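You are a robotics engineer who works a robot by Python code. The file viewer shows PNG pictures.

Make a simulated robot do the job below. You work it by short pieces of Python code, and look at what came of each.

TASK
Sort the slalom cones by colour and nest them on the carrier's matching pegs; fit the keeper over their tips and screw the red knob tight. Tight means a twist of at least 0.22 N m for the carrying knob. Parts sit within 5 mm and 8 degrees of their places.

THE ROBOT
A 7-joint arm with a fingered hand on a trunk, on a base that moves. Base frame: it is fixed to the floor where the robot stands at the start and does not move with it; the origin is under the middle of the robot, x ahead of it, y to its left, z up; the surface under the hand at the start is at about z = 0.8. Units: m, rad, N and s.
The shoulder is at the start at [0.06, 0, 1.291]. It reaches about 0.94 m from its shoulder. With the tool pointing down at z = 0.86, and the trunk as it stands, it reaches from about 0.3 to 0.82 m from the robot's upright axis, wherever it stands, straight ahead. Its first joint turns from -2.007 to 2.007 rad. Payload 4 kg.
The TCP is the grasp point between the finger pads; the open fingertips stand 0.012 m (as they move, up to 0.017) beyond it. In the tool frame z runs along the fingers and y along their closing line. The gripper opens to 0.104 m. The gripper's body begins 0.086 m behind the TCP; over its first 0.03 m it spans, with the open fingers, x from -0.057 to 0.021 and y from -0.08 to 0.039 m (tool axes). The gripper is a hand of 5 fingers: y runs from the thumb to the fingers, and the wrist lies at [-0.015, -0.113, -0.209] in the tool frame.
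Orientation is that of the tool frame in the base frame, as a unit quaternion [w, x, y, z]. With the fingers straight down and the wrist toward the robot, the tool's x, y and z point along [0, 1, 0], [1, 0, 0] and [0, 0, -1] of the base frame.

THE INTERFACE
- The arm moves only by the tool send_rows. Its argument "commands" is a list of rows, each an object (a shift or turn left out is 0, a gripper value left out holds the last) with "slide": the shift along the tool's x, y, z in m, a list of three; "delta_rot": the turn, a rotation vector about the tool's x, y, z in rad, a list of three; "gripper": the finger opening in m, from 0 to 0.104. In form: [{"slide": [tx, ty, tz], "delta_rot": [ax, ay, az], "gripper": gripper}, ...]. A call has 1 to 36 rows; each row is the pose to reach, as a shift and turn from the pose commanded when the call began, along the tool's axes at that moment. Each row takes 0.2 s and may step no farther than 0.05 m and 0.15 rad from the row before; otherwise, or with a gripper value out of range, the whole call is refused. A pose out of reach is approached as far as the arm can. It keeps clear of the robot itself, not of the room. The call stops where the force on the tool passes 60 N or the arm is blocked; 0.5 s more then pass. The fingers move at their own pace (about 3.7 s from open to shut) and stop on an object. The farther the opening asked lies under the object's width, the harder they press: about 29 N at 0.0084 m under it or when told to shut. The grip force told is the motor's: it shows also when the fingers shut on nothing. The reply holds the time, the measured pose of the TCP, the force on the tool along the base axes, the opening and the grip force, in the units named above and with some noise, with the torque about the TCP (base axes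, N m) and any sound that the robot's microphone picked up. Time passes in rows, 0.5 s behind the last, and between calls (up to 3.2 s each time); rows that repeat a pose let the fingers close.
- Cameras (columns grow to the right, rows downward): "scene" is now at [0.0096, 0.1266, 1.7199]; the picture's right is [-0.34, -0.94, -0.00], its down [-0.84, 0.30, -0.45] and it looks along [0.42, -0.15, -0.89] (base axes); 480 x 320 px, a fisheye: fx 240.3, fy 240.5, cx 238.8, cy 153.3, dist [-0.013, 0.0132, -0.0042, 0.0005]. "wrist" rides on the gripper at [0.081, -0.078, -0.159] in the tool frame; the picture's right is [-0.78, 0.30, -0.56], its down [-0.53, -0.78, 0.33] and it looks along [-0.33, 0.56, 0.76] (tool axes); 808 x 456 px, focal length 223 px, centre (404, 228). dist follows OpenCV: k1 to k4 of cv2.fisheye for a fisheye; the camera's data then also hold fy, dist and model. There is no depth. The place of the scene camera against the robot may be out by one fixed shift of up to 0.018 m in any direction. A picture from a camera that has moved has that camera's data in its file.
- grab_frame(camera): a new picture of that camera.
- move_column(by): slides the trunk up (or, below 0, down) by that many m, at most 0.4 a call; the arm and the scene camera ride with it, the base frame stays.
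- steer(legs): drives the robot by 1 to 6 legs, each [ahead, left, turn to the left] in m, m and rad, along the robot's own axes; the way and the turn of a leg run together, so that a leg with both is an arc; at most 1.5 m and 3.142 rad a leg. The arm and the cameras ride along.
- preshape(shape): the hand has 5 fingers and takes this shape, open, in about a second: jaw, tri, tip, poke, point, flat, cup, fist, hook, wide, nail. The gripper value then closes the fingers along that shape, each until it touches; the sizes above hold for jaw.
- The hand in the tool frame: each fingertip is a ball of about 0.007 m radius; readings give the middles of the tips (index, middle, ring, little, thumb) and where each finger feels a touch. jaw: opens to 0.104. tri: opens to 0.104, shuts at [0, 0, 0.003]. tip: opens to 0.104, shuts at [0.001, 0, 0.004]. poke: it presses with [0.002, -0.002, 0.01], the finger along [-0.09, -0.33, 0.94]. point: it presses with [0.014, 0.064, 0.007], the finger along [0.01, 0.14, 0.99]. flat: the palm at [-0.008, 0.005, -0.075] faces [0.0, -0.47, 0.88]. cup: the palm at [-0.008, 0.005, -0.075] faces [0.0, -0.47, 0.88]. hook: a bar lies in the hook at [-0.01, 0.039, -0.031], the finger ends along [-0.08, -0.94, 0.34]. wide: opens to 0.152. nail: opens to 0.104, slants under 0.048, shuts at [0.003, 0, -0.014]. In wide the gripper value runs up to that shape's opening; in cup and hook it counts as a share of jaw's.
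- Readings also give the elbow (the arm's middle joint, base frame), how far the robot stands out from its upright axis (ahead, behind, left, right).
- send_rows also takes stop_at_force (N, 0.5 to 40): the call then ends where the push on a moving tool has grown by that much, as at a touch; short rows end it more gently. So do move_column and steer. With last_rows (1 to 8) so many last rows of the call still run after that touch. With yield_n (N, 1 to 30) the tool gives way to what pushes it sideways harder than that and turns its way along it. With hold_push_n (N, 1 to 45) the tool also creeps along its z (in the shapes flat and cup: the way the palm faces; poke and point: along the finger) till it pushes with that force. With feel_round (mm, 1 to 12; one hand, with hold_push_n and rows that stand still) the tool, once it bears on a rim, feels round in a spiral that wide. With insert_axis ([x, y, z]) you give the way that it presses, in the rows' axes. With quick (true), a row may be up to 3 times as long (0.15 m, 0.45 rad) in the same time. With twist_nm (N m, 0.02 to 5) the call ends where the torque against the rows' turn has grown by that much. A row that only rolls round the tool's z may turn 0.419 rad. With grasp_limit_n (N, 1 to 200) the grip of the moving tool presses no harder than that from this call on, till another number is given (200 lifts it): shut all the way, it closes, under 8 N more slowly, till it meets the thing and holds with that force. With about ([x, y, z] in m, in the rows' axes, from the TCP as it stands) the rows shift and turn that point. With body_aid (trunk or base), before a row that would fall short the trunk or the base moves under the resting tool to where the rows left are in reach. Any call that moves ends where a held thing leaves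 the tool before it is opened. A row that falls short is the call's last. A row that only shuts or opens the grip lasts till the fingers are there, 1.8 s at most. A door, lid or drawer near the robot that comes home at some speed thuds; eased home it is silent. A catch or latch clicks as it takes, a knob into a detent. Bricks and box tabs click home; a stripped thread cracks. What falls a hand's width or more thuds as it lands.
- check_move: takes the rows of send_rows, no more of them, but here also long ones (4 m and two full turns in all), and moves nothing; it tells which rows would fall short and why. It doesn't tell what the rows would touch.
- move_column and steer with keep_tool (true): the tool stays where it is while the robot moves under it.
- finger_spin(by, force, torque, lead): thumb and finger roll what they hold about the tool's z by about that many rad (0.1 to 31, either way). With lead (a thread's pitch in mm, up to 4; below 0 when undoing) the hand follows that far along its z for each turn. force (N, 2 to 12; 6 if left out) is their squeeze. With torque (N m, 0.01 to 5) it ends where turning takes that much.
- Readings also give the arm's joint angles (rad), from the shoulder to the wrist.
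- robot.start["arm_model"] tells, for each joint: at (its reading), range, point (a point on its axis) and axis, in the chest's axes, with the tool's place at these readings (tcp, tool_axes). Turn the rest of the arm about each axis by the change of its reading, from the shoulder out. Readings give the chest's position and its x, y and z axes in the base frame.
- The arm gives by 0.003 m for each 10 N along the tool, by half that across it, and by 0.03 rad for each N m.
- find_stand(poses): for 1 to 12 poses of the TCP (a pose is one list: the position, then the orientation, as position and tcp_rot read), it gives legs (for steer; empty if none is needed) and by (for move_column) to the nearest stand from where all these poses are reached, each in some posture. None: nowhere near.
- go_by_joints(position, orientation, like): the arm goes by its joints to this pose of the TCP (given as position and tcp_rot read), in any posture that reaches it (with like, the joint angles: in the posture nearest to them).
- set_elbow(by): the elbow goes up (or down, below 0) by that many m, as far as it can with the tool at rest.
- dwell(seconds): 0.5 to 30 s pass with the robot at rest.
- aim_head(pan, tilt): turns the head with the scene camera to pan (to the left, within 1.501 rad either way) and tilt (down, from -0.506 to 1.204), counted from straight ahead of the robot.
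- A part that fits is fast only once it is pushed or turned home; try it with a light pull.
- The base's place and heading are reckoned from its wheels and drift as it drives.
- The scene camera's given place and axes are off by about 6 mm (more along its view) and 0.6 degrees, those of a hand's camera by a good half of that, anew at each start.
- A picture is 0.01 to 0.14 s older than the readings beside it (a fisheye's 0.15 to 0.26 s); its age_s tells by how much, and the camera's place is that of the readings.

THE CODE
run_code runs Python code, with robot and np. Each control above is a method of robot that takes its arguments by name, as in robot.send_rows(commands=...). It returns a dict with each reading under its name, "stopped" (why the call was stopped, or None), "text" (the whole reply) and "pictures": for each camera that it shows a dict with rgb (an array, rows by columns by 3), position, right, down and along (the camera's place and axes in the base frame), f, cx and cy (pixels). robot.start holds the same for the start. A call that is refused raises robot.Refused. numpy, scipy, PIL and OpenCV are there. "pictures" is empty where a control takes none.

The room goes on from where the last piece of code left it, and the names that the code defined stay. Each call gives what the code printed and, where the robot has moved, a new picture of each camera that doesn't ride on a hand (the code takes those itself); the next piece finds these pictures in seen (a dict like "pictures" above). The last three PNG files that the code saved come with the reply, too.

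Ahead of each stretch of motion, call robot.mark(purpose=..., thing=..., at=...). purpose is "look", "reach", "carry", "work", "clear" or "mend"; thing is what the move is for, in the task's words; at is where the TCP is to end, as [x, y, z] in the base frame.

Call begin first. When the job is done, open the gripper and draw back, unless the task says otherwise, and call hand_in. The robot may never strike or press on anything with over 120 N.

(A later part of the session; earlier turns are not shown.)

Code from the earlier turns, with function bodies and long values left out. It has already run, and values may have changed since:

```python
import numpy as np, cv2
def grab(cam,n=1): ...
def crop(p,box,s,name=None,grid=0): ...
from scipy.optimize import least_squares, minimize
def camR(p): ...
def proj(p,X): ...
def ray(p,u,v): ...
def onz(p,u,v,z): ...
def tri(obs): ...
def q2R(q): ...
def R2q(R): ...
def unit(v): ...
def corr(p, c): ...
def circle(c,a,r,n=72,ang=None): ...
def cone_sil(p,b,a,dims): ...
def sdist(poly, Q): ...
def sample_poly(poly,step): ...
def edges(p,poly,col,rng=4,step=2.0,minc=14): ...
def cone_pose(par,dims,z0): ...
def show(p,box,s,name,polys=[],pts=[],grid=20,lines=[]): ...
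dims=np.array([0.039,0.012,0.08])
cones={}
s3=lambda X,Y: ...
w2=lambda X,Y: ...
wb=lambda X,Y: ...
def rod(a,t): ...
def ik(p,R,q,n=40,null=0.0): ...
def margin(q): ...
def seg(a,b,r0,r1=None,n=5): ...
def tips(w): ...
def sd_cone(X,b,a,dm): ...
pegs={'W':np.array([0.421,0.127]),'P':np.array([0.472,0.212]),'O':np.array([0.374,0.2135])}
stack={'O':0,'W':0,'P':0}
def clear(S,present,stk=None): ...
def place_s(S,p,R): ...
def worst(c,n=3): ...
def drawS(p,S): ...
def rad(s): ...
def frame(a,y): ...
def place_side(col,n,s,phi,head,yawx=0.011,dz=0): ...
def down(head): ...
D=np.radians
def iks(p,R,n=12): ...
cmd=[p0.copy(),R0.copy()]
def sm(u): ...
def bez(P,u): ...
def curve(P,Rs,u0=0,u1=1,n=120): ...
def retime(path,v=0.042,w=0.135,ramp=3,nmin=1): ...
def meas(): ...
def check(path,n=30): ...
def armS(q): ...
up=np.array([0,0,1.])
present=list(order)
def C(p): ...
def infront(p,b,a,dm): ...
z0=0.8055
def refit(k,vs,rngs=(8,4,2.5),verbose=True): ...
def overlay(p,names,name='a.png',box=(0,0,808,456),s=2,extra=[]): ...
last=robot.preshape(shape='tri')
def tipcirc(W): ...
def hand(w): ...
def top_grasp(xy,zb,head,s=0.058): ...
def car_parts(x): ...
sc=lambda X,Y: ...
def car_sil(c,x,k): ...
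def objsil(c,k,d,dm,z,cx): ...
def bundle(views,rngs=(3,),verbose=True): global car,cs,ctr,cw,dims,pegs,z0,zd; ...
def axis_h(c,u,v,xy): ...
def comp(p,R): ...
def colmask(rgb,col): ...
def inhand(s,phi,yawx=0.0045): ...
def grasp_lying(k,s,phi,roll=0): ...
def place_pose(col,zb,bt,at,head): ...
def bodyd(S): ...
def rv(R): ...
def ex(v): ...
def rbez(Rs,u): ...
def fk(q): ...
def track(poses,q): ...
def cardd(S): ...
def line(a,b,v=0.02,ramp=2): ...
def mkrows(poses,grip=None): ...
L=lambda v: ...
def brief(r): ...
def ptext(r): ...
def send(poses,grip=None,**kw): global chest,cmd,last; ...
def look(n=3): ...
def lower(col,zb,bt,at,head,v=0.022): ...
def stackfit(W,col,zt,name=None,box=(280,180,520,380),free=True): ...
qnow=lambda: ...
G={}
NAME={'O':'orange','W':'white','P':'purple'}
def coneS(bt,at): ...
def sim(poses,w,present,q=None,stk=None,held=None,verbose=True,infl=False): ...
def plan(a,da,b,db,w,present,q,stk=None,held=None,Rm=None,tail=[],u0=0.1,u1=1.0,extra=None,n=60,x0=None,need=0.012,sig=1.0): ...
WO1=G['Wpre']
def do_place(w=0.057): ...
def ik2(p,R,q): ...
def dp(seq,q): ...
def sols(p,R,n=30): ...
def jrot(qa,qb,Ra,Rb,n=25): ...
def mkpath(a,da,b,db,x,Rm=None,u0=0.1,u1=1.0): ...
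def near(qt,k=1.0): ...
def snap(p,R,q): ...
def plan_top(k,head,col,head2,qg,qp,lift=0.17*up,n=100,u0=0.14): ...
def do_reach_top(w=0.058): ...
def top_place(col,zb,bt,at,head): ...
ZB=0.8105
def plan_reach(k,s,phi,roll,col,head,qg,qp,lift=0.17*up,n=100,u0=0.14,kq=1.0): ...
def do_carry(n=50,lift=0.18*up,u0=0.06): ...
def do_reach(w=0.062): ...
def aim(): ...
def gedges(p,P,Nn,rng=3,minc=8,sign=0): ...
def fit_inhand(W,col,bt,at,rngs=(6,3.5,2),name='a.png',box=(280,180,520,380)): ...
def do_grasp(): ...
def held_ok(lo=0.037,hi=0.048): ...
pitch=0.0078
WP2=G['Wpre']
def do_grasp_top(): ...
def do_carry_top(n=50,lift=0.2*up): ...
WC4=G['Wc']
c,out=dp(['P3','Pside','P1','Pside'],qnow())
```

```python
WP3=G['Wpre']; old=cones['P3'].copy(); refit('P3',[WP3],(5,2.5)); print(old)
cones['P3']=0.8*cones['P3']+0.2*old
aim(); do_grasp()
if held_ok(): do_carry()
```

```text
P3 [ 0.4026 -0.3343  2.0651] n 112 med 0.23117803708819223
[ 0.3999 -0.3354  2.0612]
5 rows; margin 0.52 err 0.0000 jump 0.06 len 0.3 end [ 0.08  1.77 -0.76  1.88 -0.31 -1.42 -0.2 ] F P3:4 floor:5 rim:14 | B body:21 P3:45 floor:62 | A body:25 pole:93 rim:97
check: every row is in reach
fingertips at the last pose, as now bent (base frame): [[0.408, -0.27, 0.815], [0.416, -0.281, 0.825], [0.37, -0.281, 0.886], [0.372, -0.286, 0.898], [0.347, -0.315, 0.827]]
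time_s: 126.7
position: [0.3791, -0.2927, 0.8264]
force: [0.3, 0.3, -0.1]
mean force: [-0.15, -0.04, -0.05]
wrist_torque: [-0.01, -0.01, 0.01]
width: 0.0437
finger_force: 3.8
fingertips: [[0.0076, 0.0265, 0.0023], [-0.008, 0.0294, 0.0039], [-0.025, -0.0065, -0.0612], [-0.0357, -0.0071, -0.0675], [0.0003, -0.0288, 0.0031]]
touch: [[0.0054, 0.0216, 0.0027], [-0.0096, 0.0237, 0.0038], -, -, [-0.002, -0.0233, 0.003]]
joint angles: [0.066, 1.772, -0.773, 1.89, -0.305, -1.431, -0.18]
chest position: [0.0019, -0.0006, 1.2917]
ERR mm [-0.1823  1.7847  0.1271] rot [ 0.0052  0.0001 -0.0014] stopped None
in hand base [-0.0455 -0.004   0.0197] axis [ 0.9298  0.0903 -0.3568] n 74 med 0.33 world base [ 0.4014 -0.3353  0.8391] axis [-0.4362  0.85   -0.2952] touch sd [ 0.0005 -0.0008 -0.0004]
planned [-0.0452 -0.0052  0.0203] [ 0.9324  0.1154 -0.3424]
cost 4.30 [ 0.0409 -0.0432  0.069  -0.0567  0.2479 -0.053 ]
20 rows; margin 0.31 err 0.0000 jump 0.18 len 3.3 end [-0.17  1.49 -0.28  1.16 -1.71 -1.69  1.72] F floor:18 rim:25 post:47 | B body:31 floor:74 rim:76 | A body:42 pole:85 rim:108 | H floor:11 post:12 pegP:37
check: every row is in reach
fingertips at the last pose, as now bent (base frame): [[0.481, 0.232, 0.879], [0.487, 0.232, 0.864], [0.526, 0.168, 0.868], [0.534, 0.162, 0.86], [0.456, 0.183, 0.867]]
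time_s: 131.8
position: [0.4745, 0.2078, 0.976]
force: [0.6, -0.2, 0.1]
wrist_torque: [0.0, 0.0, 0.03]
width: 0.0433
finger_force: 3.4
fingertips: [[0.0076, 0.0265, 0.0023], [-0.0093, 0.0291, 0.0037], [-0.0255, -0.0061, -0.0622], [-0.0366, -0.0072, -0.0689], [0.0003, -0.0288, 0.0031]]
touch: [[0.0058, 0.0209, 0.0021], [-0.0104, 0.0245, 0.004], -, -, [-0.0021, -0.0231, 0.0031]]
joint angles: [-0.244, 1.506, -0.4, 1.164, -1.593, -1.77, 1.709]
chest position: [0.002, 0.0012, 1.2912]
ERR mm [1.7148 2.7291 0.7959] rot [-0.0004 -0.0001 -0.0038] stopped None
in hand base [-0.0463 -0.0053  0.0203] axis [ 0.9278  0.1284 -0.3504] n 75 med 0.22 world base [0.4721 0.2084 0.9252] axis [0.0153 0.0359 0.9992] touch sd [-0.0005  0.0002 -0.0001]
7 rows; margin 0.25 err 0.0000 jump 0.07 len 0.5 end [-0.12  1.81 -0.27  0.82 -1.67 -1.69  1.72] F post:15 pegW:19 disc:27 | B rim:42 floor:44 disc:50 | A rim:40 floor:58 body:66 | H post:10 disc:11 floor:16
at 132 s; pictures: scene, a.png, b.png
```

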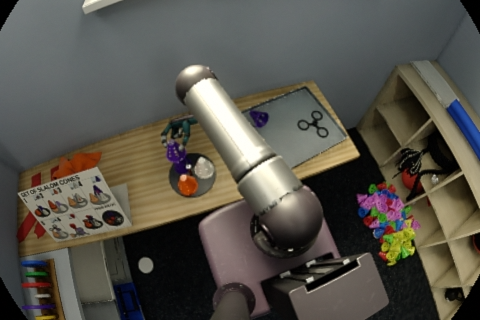

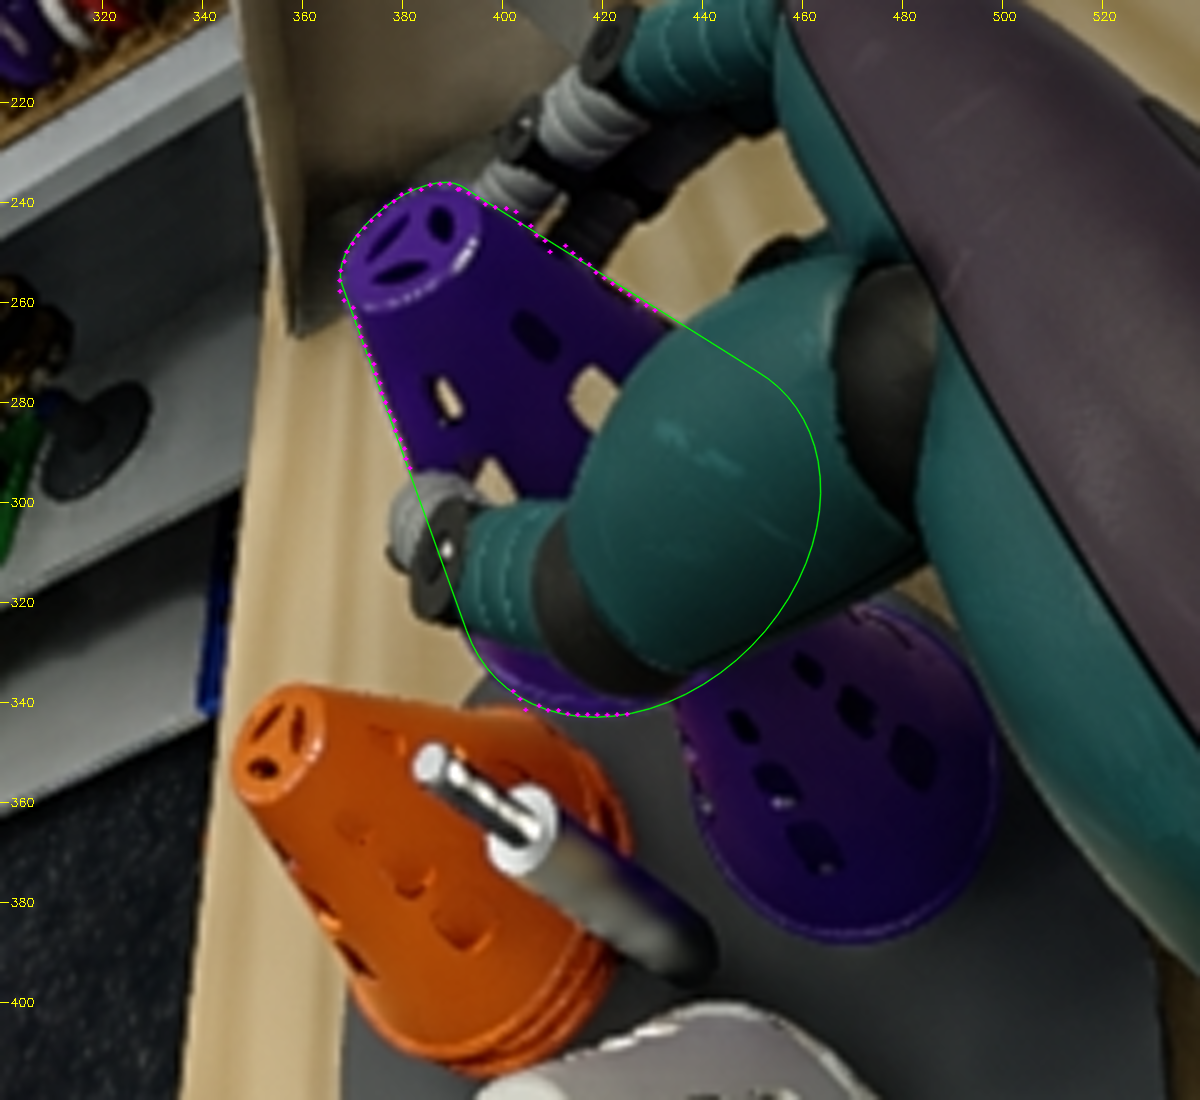

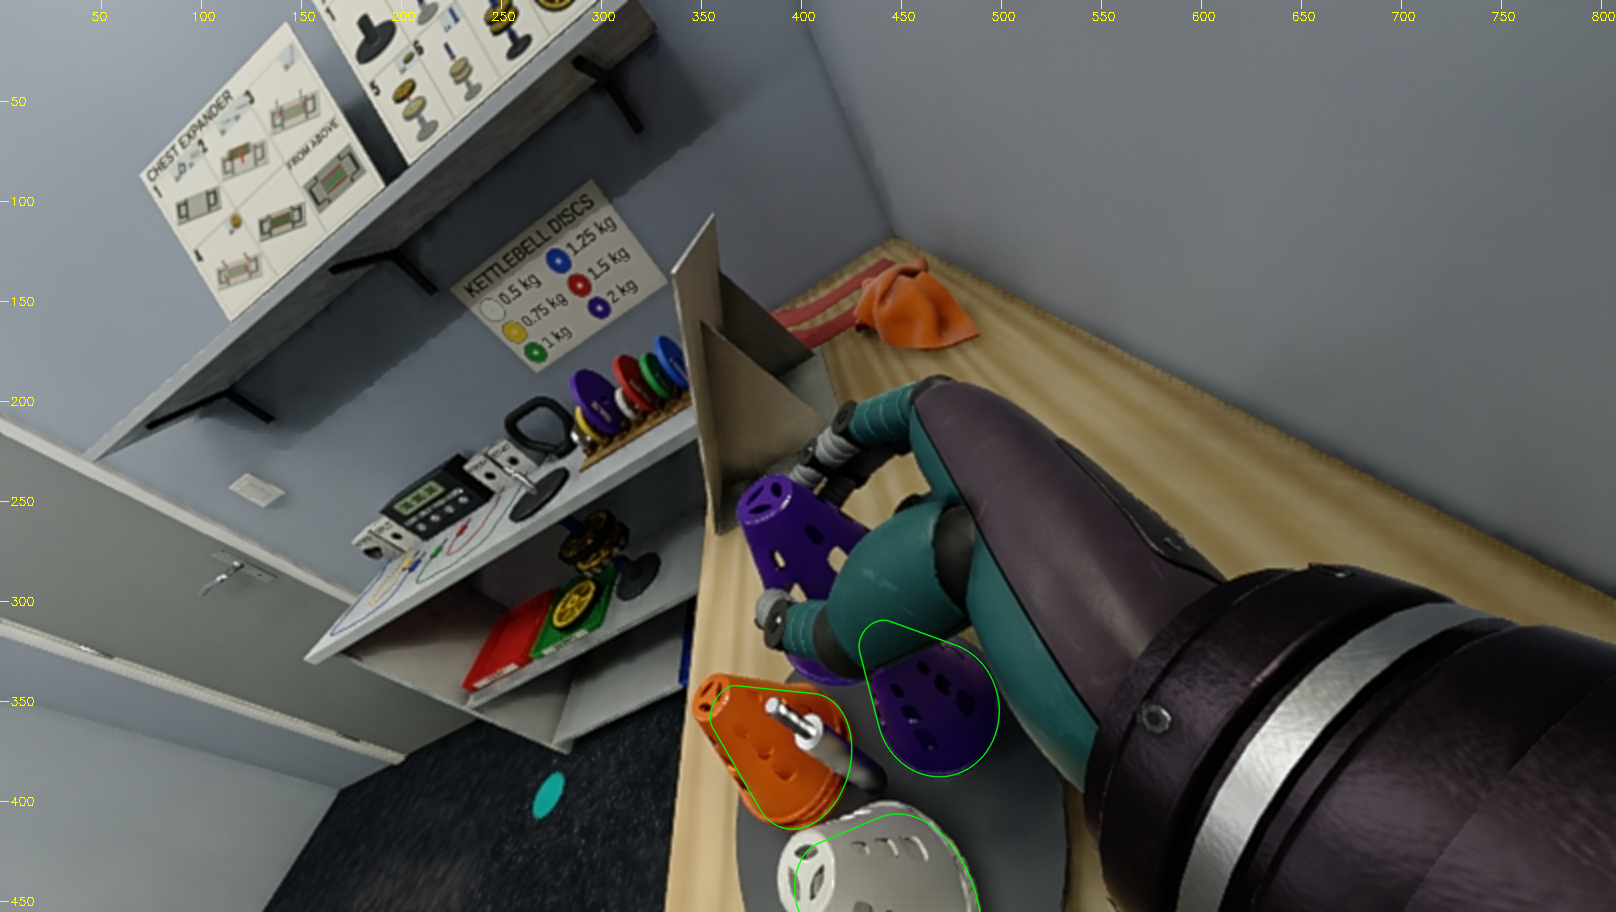

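```python
WC5=G['Wc']; do_place(0.055); WR5=G['Wr']
print('far edge',[onz(C(W),X/2-.5,Y/2-.5,0.801)[:2] for W,X,Y in((WP2,0,63),(WP2,400,243),(WP2,780,413),(WC4,915,880),(WO1,530,0),(WO1,760,390))])
plan_reach('P1',0.044,77,-15,'P',149,[-0.17,1.67,-0.31,0.87,-0.83,1.04,1.72],[0.0,1.75,-0.1,0.9,-1.8,-1.55,1.68])
print(np.round(G['Q1'][::3],2)); print(np.round(G['Q2'][::3],2))
```

```text
time_s: 133.8
position: [0.4717, 0.2027, 0.87]
force: [-0.4, 0.2, -0.1]
wrist_torque: [0.01, -0.03, 0.0]
width: 0.0432
finger_force: 4.2
fingertips: [[0.0081, 0.0267, 0.0037], [-0.0093, 0.0291, 0.0037], [-0.0255, -0.0061, -0.0622], [-0.0366, -0.0072, -0.0689], [-0.0002, -0.0283, 0.0022]]
touch: [[0.0053, 0.0206, 0.0029], [-0.0102, 0.0239, 0.0042], -, -, [-0.0015, -0.022, 0.0031]]
joint angles: [-0.169, 1.81, -0.363, 0.833, -1.562, -1.73, 1.707]
chest position: [0.002, 0.0011, 1.2913]
ERR mm [ 0.4723  1.2461 -0.2782] rot [-0.005   0.0015 -0.0049] stopped None
time_s: 135.2
position: [0.4718, 0.2026, 0.8701]
force: [-0.5, -0.2, 0.4]
mean force: [0.01, -0.02, 0.1]
wrist_torque: [0.0, 0.06, 0.03]
width: 0.0537
finger_force: 0.1
fingertips: [[0.0076, 0.0342, 0.0038], [-0.0086, 0.0345, 0.005], [-0.0247, -0.0062, -0.0566], [-0.037, -0.0067, -0.065], [-0.0003, -0.0354, 0.0027]]
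joint angles: [-0.169, 1.81, -0.363, 0.834, -1.562, -1.73, 1.707]
chest position: [0.002, 0.0011, 1.2913]
ERR mm [ 0.5723  1.1461 -0.1782] rot [-0.0037 -0.002  -0.0017] stopped None
stack P [ 0.8065  0.8148  0.0002 -0.    ] n 77 med 0.10
far edge [array([0.7481, 0.1015]), array([ 0.7439, -0.0417]), array([ 0.7373, -0.3035]), array([0.7428, 0.0678]), array([0.7541, 0.1384]), array([ 0.7525, -0.1087])]
cost 8.09 [ 0.0638  0.0436  0.0098  0.0154  0.0846 -0.0637]
26 rows; margin 0.24 err 0.0003 jump 0.22 len 4.3 end [-0.2   1.53 -0.32  0.95 -0.79  1.08  1.63] F pegP:6 post:15 pegW:22 | B wall:9 pegP:51 rim:54 | A rim:52 wall:61 pole:64
5 rows; margin 0.82 err 0.0000 jump 0.04 len 0.2 end [-0.18  1.68 -0.33  0.85 -0.78  1.05  1.68] F floor:7 rim:17 wall:66 | B wall:10 rim:51 floor:75 | A wall:63 rim:80 pole:83
cost 5.05 [-0.0037  0.0131 -0.1191 -0.0219  0.303   0.0882]
25 rows; margin 0.26 err 0.0002 jump 0.20 len 4.2 end [-0.07  1.55 -0.14  1.06 -1.8  -1.74  1.81] F floor:20 rim:25 post:54 | B wall:22 rim:63 floor:87 | A pole:61 wall:75 body:88 | H floor:12 rim:15 post:16
7 rows; margin 0.27 err 0.0000 jump 0.08 len 0.5 end [-0.02  1.88 -0.07  0.67 -1.85 -1.72  1.87] F post:17 pegW:25 disc:29 | B rim:23 floor:40 disc:48 | A rim:20 floor:44 body:55
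check: every row is in reach
fingertips at the last pose, as now bent (base frame): [[0.487, 0.236, 0.89], [0.491, 0.236, 0.873], [0.525, 0.171, 0.866], [0.533, 0.166, 0.856], [0.454, 0.177, 0.873]]
[[-0.17  1.78 -0.35  0.86 -1.58 -1.74  1.7 ]
 [-0.15  1.51 -0.37  1.13 -1.63 -1.71  1.68]
 [-0.15  1.26 -0.45  1.44 -1.57 -1.44  1.62]
 [-0.21  1.1  -0.54  1.65 -1.44 -1.15  1.59]
 [-0.32  1.03 -0.62  1.78 -1.26 -0.82  1.59]
 [-0.44  1.05 -0.69  1.8  -1.09 -0.45  1.66]
 [-0.39  1.08 -0.54  1.68 -1.14  0.07  1.83]
 [-0.27  1.22 -0.35  1.41 -0.96  0.61  1.72]
 [-0.21  1.48 -0.32  1.02 -0.81  1.02  1.64]
 [-0.19  1.58 -0.32  0.92 -0.78  1.06  1.65]
 [-0.18  1.68 -0.33  0.85 -0.78  1.05  1.68]]
[[-0.18  1.64 -0.34  0.89 -0.78  1.04  1.67]
 [-0.29  1.32 -0.38  1.35 -0.88  0.71  1.72]
 [-0.4   1.11 -0.48  1.7  -1.08  0.22  1.8 ]
 [-0.51  1.07 -0.67  1.86 -1.11 -0.34  1.76]
 [-0.38  1.01 -0.6   1.88 -1.24 -0.7   1.65]
 [-0.24  1.06 -0.49  1.79 -1.43 -1.04  1.65]
 [-0.15  1.18 -0.37  1.61 -1.58 -1.33  1.68]
 [-0.1   1.36 -0.23  1.33 -1.71 -1.6   1.74]
 [-0.07  1.55 -0.14  1.06 -1.8  -1.74  1.81]
 [-0.05  1.67 -0.1   0.93 -1.83 -1.72  1.82]
 [-0.03  1.85 -0.08  0.71 -1.84 -1.71  1.86]]
at 135 s; pictures: scene, a.png
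```

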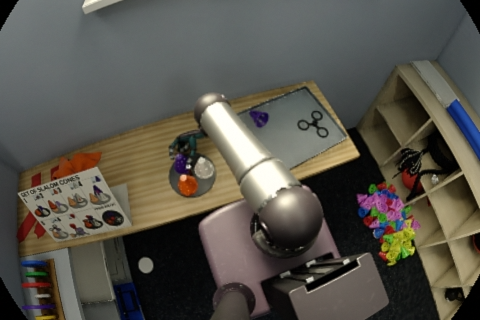

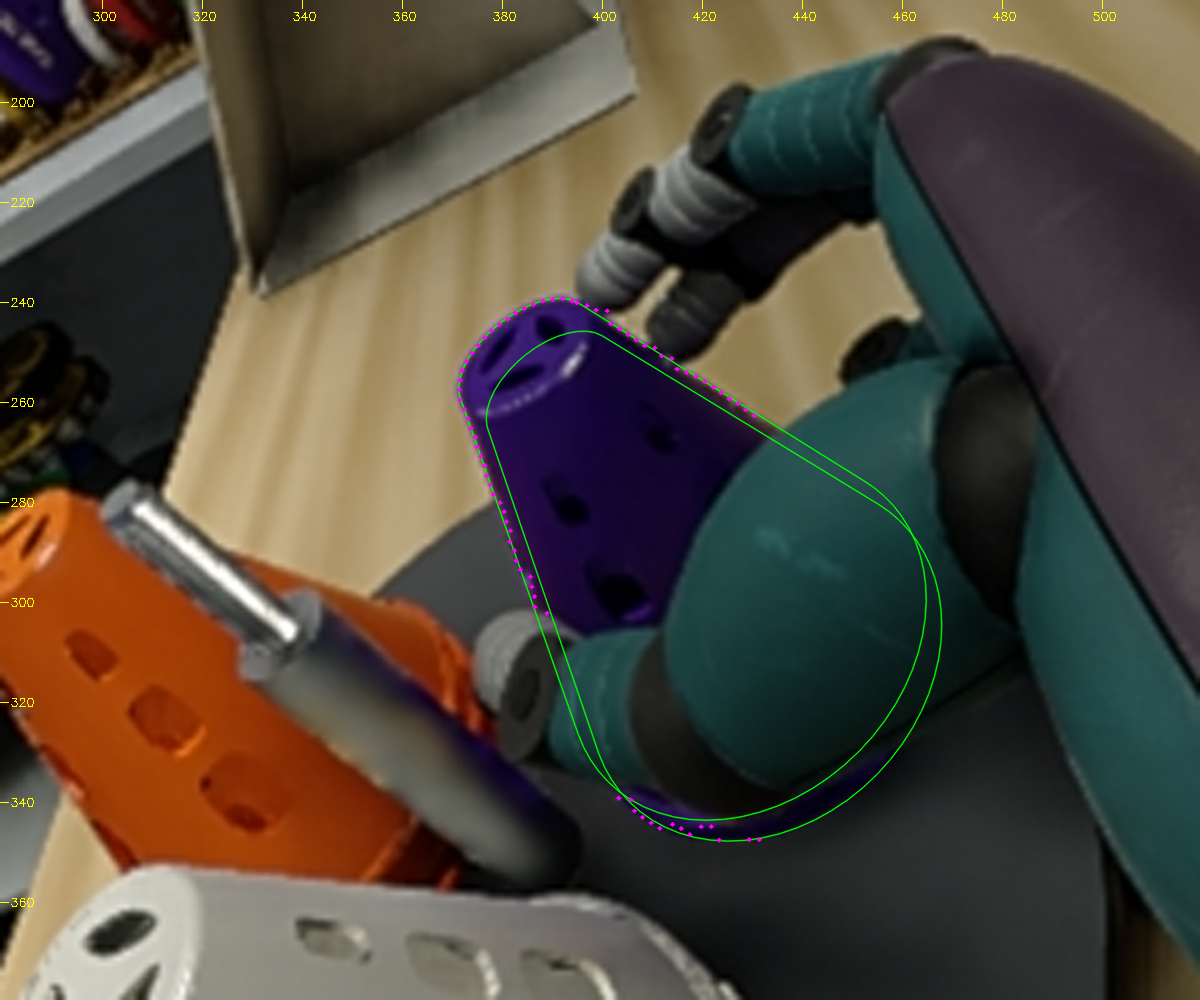

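```python
def plan_reach(k,s,phi,roll,col,head,qg,qp,lift=0.17*up,n=100,u0=0.14,kq=1.0,appr=None):
    pg,Rg=grasp_lying(k,s,D(phi),D(roll)); appr=unit(-Rg[:,2]+1.0*up) if appr is None else unit(appr); ppre=pg+0.065*appr
    rest=[x for x in present if x!=k]; qg=snap(pg,Rg,qg)
    p1,Q1=plan(tuple(cmd),lift,(ppre,Rg),0.09*up,0.058,present,qnow(),tail=line((ppre,Rg),(pg,Rg)),u0=u0,Rm=jrot(qnow(),qg,cmd[1],Rg),n=n,extra=near(qg,kq))
    wall=sim.info['m']['B']['wall']
    sim(line((ppre,Rg),(pg,Rg)),0.062,rest,Q1[len(p1)-1])
    bt,at,_=inhand(s,D(phi),0.008); pp,Rp=place_pose(col,ZB+pitch*stack[col]+0.003,bt,at,D(head)); pre=(pp+0.105*up,Rp); qp=snap(pp,Rp,qp)
    p2,Q2=plan((pg,Rg),0.18*up,pre,0.07*up,0.045,rest,Q1[-1],held=coneS(bt,at),tail=line(pre,(pp,Rp)),u0=0.06,Rm=jrot(Q1[-1],qp,Rg,Rp),n=n,extra=near(qp,kq))
    st=dict(stack); st[col]=None; sim(line(pre,(pp,Rp)),0.056,rest,Q2[len(p2)-1],st)
    r=check(p1+[(pg,Rg)]+p2+[(pp,Rp)],36)
    G.update(k=k,s=s,phi=phi,roll=roll,col=col,head=head,p1=p1,pg=pg,x2=plan.x,qp=qp,Q1=Q1,Q2=Q2,ok='every row' in r['text'] and wall>0.018)
plan_reach('P1',0.044,77,-15,'P',152,[-0.17,1.67,-0.31,0.87,-0.83,1.04,1.72],[0.0,1.75,-0.1,0.9,-1.8,-1.55,1.68],appr=[-0.1,0,1])
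if G['ok']: do_reach(0.066)
```

```text
cost 6.33 [ 0.0077 -0.0322  0.0108 -0.0731  0.2221  0.3314]
26 rows; margin 0.23 err 0.0002 jump 0.21 len 4.3 end [-0.24  1.5  -0.41  1.07 -0.72  0.99  1.64] F pegP:6 post:15 P1:22 | B wall:28 pegP:51 rim:54 | A rim:52 pole:63 body:69
5 rows; margin 0.82 err 0.0000 jump 0.06 len 0.3 end [-0.21  1.69 -0.4   0.85 -0.7   1.02  1.65] F floor:7 rim:17 wall:78 | B wall:22 rim:51 floor:75 | A wall:75 rim:80 pole:81
cost 5.39 [0.0211 0.0117 0.0338 0.5266 0.089  0.4319]
26 rows; margin 0.26 err 0.0001 jump 0.19 len 4.4 end [-0.05  1.57 -0.08  1.   -1.89 -1.74  1.84] F floor:20 rim:25 post:54 | B wall:22 rim:63 floor:87 | A pole:67 wall:75 body:86 | H floor:12 rim:15 post:16
7 rows; margin 0.27 err 0.0000 jump 0.08 len 0.6 end [-0.02  1.91 -0.04  0.59 -1.91 -1.74  1.92] F post:18 pegW:27 disc:29 | B rim:23 floor:40 disc:48 | A rim:21 floor:44 body:51
check: every row is in reach
fingertips at the last pose, as now bent (base frame): [[0.485, 0.237, 0.89], [0.489, 0.237, 0.873], [0.527, 0.174, 0.866], [0.535, 0.169, 0.856], [0.455, 0.177, 0.873]]
time_s: 141.2
position: [0.5936, -0.1649, 0.8944]
force: [-0.3, 0.0, 0.2]
wrist_torque: [0.01, 0.0, 0.0]
width: 0.0627
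finger_force: 0.0
fingertips: [[0.0078, 0.0408, 0.0044], [-0.0096, 0.0396, 0.0035], [-0.0251, -0.0073, -0.0559], [-0.0352, -0.0086, -0.0623], [0.0, -0.0408, 0.0024]]
joint angles: [-0.176, 1.461, -0.272, 1.082, -0.88, 1.035, 1.705]
chest position: [0.0033, 0.001, 1.2903]
ERR mm [-0.4611  2.5429  1.3129] rot [0.0039 0.001  0.004 ] stopped None
5 rows; margin 0.82 err 0.0000 jump 0.07 len 0.3 end [-0.15  1.67 -0.28  0.85 -0.85  1.07  1.7 ] F P1:2 floor:5 rim:16 | B wall:21 P1:43 rim:50 | A wall:74 rim:78 body:84
check: every row is in reach
fingertips at the last pose, as now bent (base frame): [[0.624, -0.203, 0.829], [0.61, -0.207, 0.838], [0.6, -0.146, 0.885], [0.593, -0.146, 0.895], [0.581, -0.134, 0.816]]
at 141 s; pictures: scene, a.png, b.png
```

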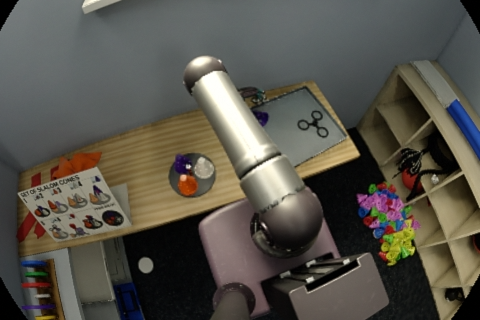

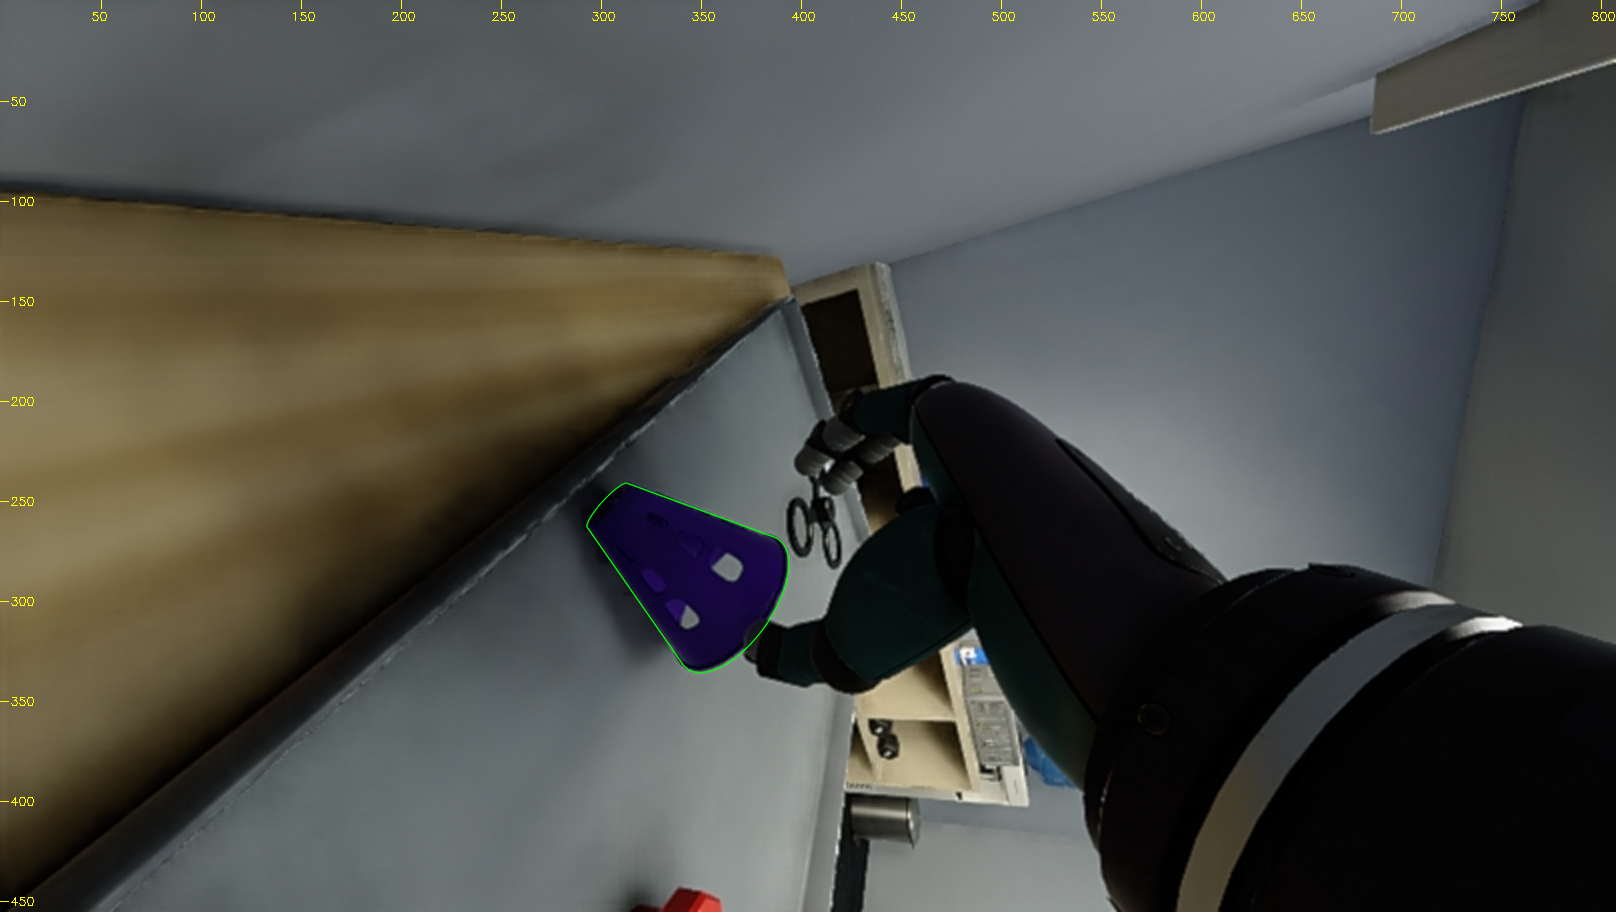

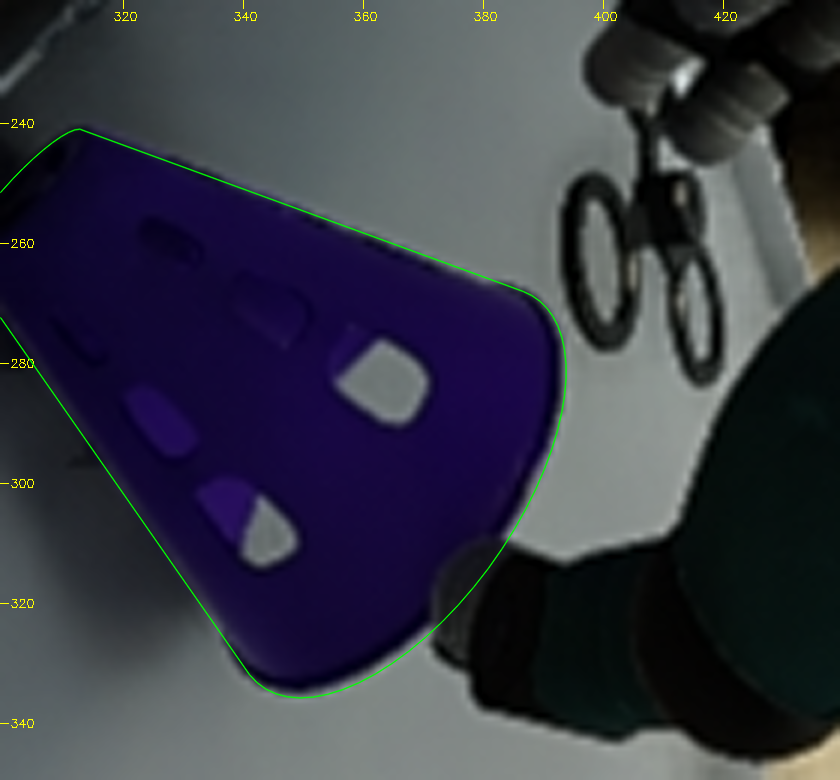

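```python
WP1=G['Wpre']
pg,Rg=grasp_lying('P1',G['s'],D(G['phi']),D(G['roll'])); pc,Rc=comp(pg+0.0007*up,Rg)
G['pa']=retime(curve([cmd[0],pc+0.04*up-0.014*Rg[:,1]+[0.006,0,0],pc],[cmd[1],Rc],n=20),v=0.02,ramp=2); sim(G['pa'],0.064,present)
if sim.info['m']['F']['P1']>0.004:
    do_grasp()
    if held_ok(): do_carry()
```

```text
5 rows; margin 0.82 err 0.0000 jump 0.07 len 0.3 end [-0.15  1.67 -0.28  0.85 -0.85  1.07  1.7 ] F P1:3 floor:6 rim:17 | B wall:21 P1:43 rim:51 | A wall:74 rim:79 body:84
at 141 s; pictures: none, as the robot has not moved
```

```python
F,B=hand(0.064)
for p,R in G['pa']:
    S=place_s(F,p,R); d=sd_cone(S[:,:3],*cone_pose(cones['P1'],dims,z0),dims)-S[:,3]; i=d.argmin(); print(np.round(d[[9,19,44]],4),i,F[i],d[i])
```

```text
[0.0337 0.032  0.0205] 44 [ 0.     -0.04    0.0024  0.008 ] 0.02045591684472366
[0.0245 0.0226 0.0152] 44 [ 0.     -0.04    0.0024  0.008 ] 0.015201368746585259
[0.015  0.0126 0.0086] 44 [ 0.     -0.04    0.0024  0.008 ] 0.00856911006882119
[0.0119 0.0085 0.0052] 44 [ 0.     -0.04    0.0024  0.008 ] 0.005220417866810396
[0.0126 0.0085 0.0049] 24 [-0.027  0.014 -0.03   0.009] 0.0026465695524616924
at 141 s; pictures: none, as the robot has not moved
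```

```python
do_grasp()
if held_ok(): do_carry()
```

```text
time_s: 144.0
position: [0.6002, -0.1704, 0.8293]
force: [-0.3, -0.1, 0.5]
mean force: [-0.28, 0.25, 0.06]
wrist_torque: [0.0, 0.01, -0.01]
width: 0.0445
finger_force: 4.4
fingertips: [[0.0088, 0.0285, 0.0046], [-0.0089, 0.0304, 0.0037], [-0.0256, -0.0059, -0.0623], [-0.036, -0.0061, -0.0684], [-0.0001, -0.0308, 0.0026]]
touch: [[0.0066, 0.0231, 0.0034], [-0.0108, 0.0264, 0.0045], -, -, [-0.0036, -0.0236, 0.0035]]
joint angles: [-0.15, 1.663, -0.274, 0.855, -0.855, 1.075, 1.702]
chest position: [0.0034, 0.001, 1.2902]
ERR mm [-0.79   -0.4142  1.5032] rot [-0.0032  0.0044 -0.0004] stopped None
in hand base [-0.0447 -0.0032  0.0168] axis [ 0.9707  0.0987 -0.2189] n 47 med 0.37 world base [ 0.5564 -0.1871  0.8386] axis [ 0.908   0.276  -0.3153] touch sd [ 0.0006  0.0004 -0.0002]
planned [-0.046  -0.0051  0.0144] [ 0.9675  0.1163 -0.2246]
cost 5.93 [0.029  0.0465 0.0544 0.3663 0.1525 0.2902]
26 rows; margin 0.26 err 0.0001 jump 0.20 len 4.4 end [-0.05  1.59 -0.1   0.98 -1.88 -1.74  1.87] F floor:19 rim:25 post:48 | B wall:21 rim:62 pegP:84 | A pole:66 wall:74 body:88 | H floor:9 post:12 rim:12
check: every row is in reach
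fingertips at the last pose, as now bent (base frame): [[0.484, 0.23, 0.886], [0.49, 0.233, 0.869], [0.532, 0.168, 0.865], [0.539, 0.164, 0.855], [0.46, 0.179, 0.872]]
time_s: 149.8
position: [0.4768, 0.2024, 0.9741]
force: [0.1, 0.1, 0.5]
wrist_torque: [0.01, 0.0, -0.01]
width: 0.0447
finger_force: 3.9
fingertips: [[0.0088, 0.0285, 0.0046], [-0.0089, 0.0304, 0.0037], [-0.0256, -0.0059, -0.0623], [-0.037, -0.0065, -0.0683], [-0.0004, -0.0287, 0.0022]]
touch: [[0.0063, 0.0236, 0.0028], [-0.0102, 0.0263, 0.0055], -, -, [-0.0019, -0.0248, 0.0017]]
joint angles: [-0.096, 1.592, -0.175, 0.974, -1.806, -1.78, 1.861]
chest position: [0.0033, 0.0012, 1.2903]
ERR mm [0.4098 0.2373 1.2551] rot [-0.0013 -0.0019 -0.0001] stopped None
in hand base [-0.0468 -0.0051  0.0115] axis [ 0.9753  0.1412 -0.1696] n 73 med 0.39 world base [0.476  0.2025 0.9256] axis [-0.0251  0.0623  0.9977] touch sd [0.0011 0.0008 0.0015]
7 rows; margin 0.20 err 0.0000 jump 0.09 len 0.6 end [-0.03  1.97 -0.08  0.5  -1.85 -1.81  1.97] F post:17 disc:23 pegW:24 | B rim:7 floor:30 disc:42 | A rim:5 floor:28 body:42 | H post:11 disc:18 pegW:20
at 150 s; pictures: scene, a.png, b.png
```

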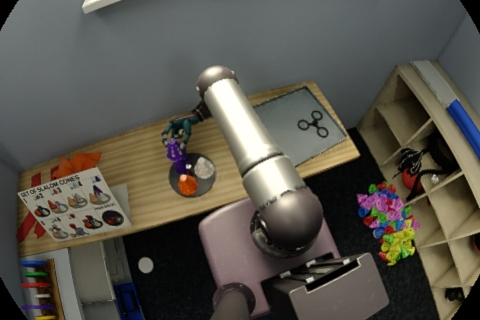

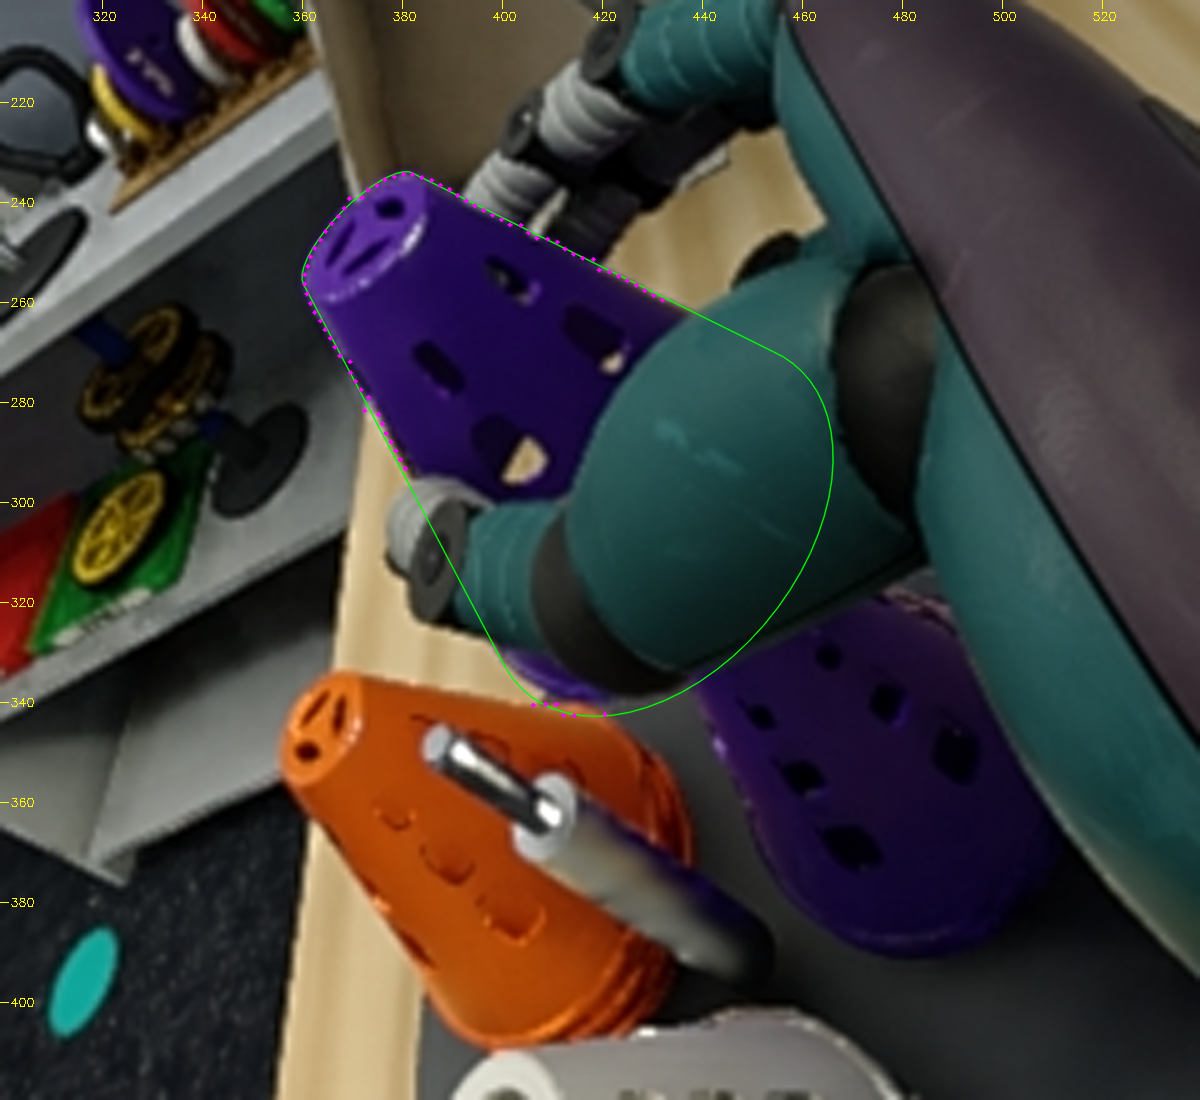

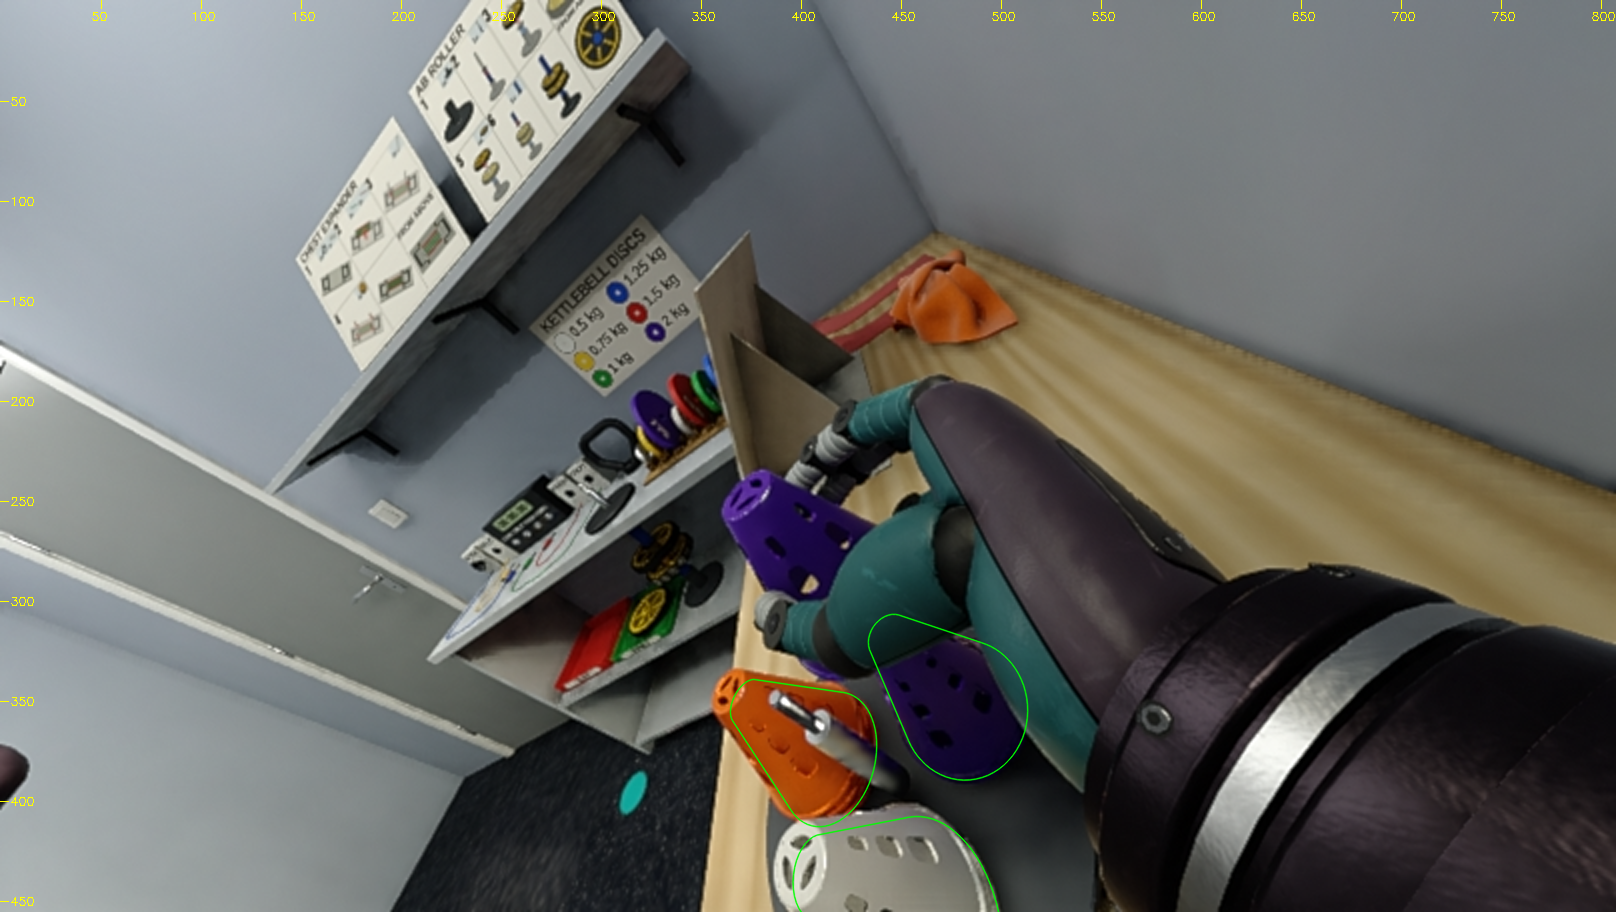

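```python
W=G['Wc']; WC6=W; p,R=W['pose']; c=C(W); bt,at=G['bt'],G['at']
T=np.array([t for t in last['touch'] if t is not None]); e1=unit(np.cross(at,[0,1,0.])); e2=np.cross(at,e1); m0=bt+0.045*at
def pose_(x):
    a=unit(at+x[3]*e1+x[4]*e2); return m0+x[:3]-a*0.045,a
e,_=gedges(W,*sample_poly(cone_sil(c,p+R@bt,R@at,dims),2),rng=2); e=np.array([q for q in e if q[1]<293 and q[0]<432]); e=np.vstack([e]+[[[403,333],[407,336],[412,338.5],[417,339.8]]]*4)
def f(x):
    b,a=pose_(x); r=(sdist(cone_sil(c,p+R@b,R@a,dims),e)+0.2)/0.8
    return np.r_[0.7*np.sign(r)*np.sqrt(np.log1p(r*r)),x[:3]/0.003,x[3:]/0.07,(sd_cone(T,b,a,dims)+0.0005)/0.0012]
G['bt'],G['at']=pose_(least_squares(f,np.zeros(5),x_scale='jac').x); print(G['bt'],G['at'],R@G['at'])
Rp=R; mid=G['bt']+0.03*G['at']; pp=np.r_[pegs['P'],0.830+0.03]-Rp@mid
pc,Rc=comp(pp,Rp); h=cmd[0][2]-pc[2]
G['pl']=retime(curve([cmd[0],pc+0.7*h*up,pc+0.4*h*up,pc],[cmd[1],Rc],0,0.5,n=30),v=0.022,ramp=2)
sim(G['pl'],0.056,present,stk={'O':3,'W':3,'P':None},held=coneS(G['bt'],G['at']))
if (R@G['at'])[2]>0.996 and sim.info['m']['A']['rim']>0.015: do_place(0.056); WR6=G['Wr']
```

```text
[-0.0466 -0.0023  0.0135] [ 0.9726  0.0872 -0.2153] [-0.0108 -0.0071  0.9999]
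6 rows; margin 0.23 err 0.0000 jump 0.09 len 0.5 end [-0.05  1.89 -0.11  0.62 -1.85 -1.75  1.92] F post:17 pegW:25 disc:27 | B rim:25 floor:38 disc:45 | A rim:22 floor:46 body:53 | H post:11 disc:19 pegW:20
time_s: 151.4
position: [0.4731, 0.2037, 0.8771]
force: [0.4, -0.8, 0.0]
wrist_torque: [-0.03, 0.01, -0.03]
width: 0.0447
finger_force: 3.9
fingertips: [[0.0088, 0.0285, 0.0046], [-0.0089, 0.0304, 0.0037], [-0.0256, -0.0059, -0.0623], [-0.037, -0.0065, -0.0683], [-0.0004, -0.0287, 0.0022]]
touch: [[0.0071, 0.0228, 0.0031], [-0.0104, 0.026, 0.0052], -, -, [-0.002, -0.0236, 0.0019]]
joint angles: [-0.072, 1.897, -0.175, 0.614, -1.778, -1.77, 1.918]
chest position: [0.0032, 0.0012, 1.2903]
ERR mm [ 0.5346  0.6629 -0.0946] rot [-0.001  -0.0003  0.0003] stopped None
time_s: 152.9
position: [0.473, 0.2037, 0.8769]
force: [-0.4, 0.0, -0.4]
mean force: [0.06, 0.05, 0.06]
wrist_torque: [-0.01, -0.01, 0.02]
width: 0.0556
finger_force: 0.1
fingertips: [[0.0085, 0.0355, 0.0041], [-0.0092, 0.0355, 0.0045], [-0.0252, -0.0078, -0.0556], [-0.0367, -0.0094, -0.0621], [0.0002, -0.0358, 0.0037]]
joint angles: [-0.072, 1.895, -0.175, 0.616, -1.778, -1.77, 1.916]
chest position: [0.0032, 0.0012, 1.2903]
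ERR mm [ 0.4346  0.6629 -0.2946] rot [-0.0013 -0.0019 -0.0001] stopped None
stack P [ 0.8096  0.8226 -0.0005 -0.0001] n 78 med 0.21
at 153 s; pictures: scene, a.png
```

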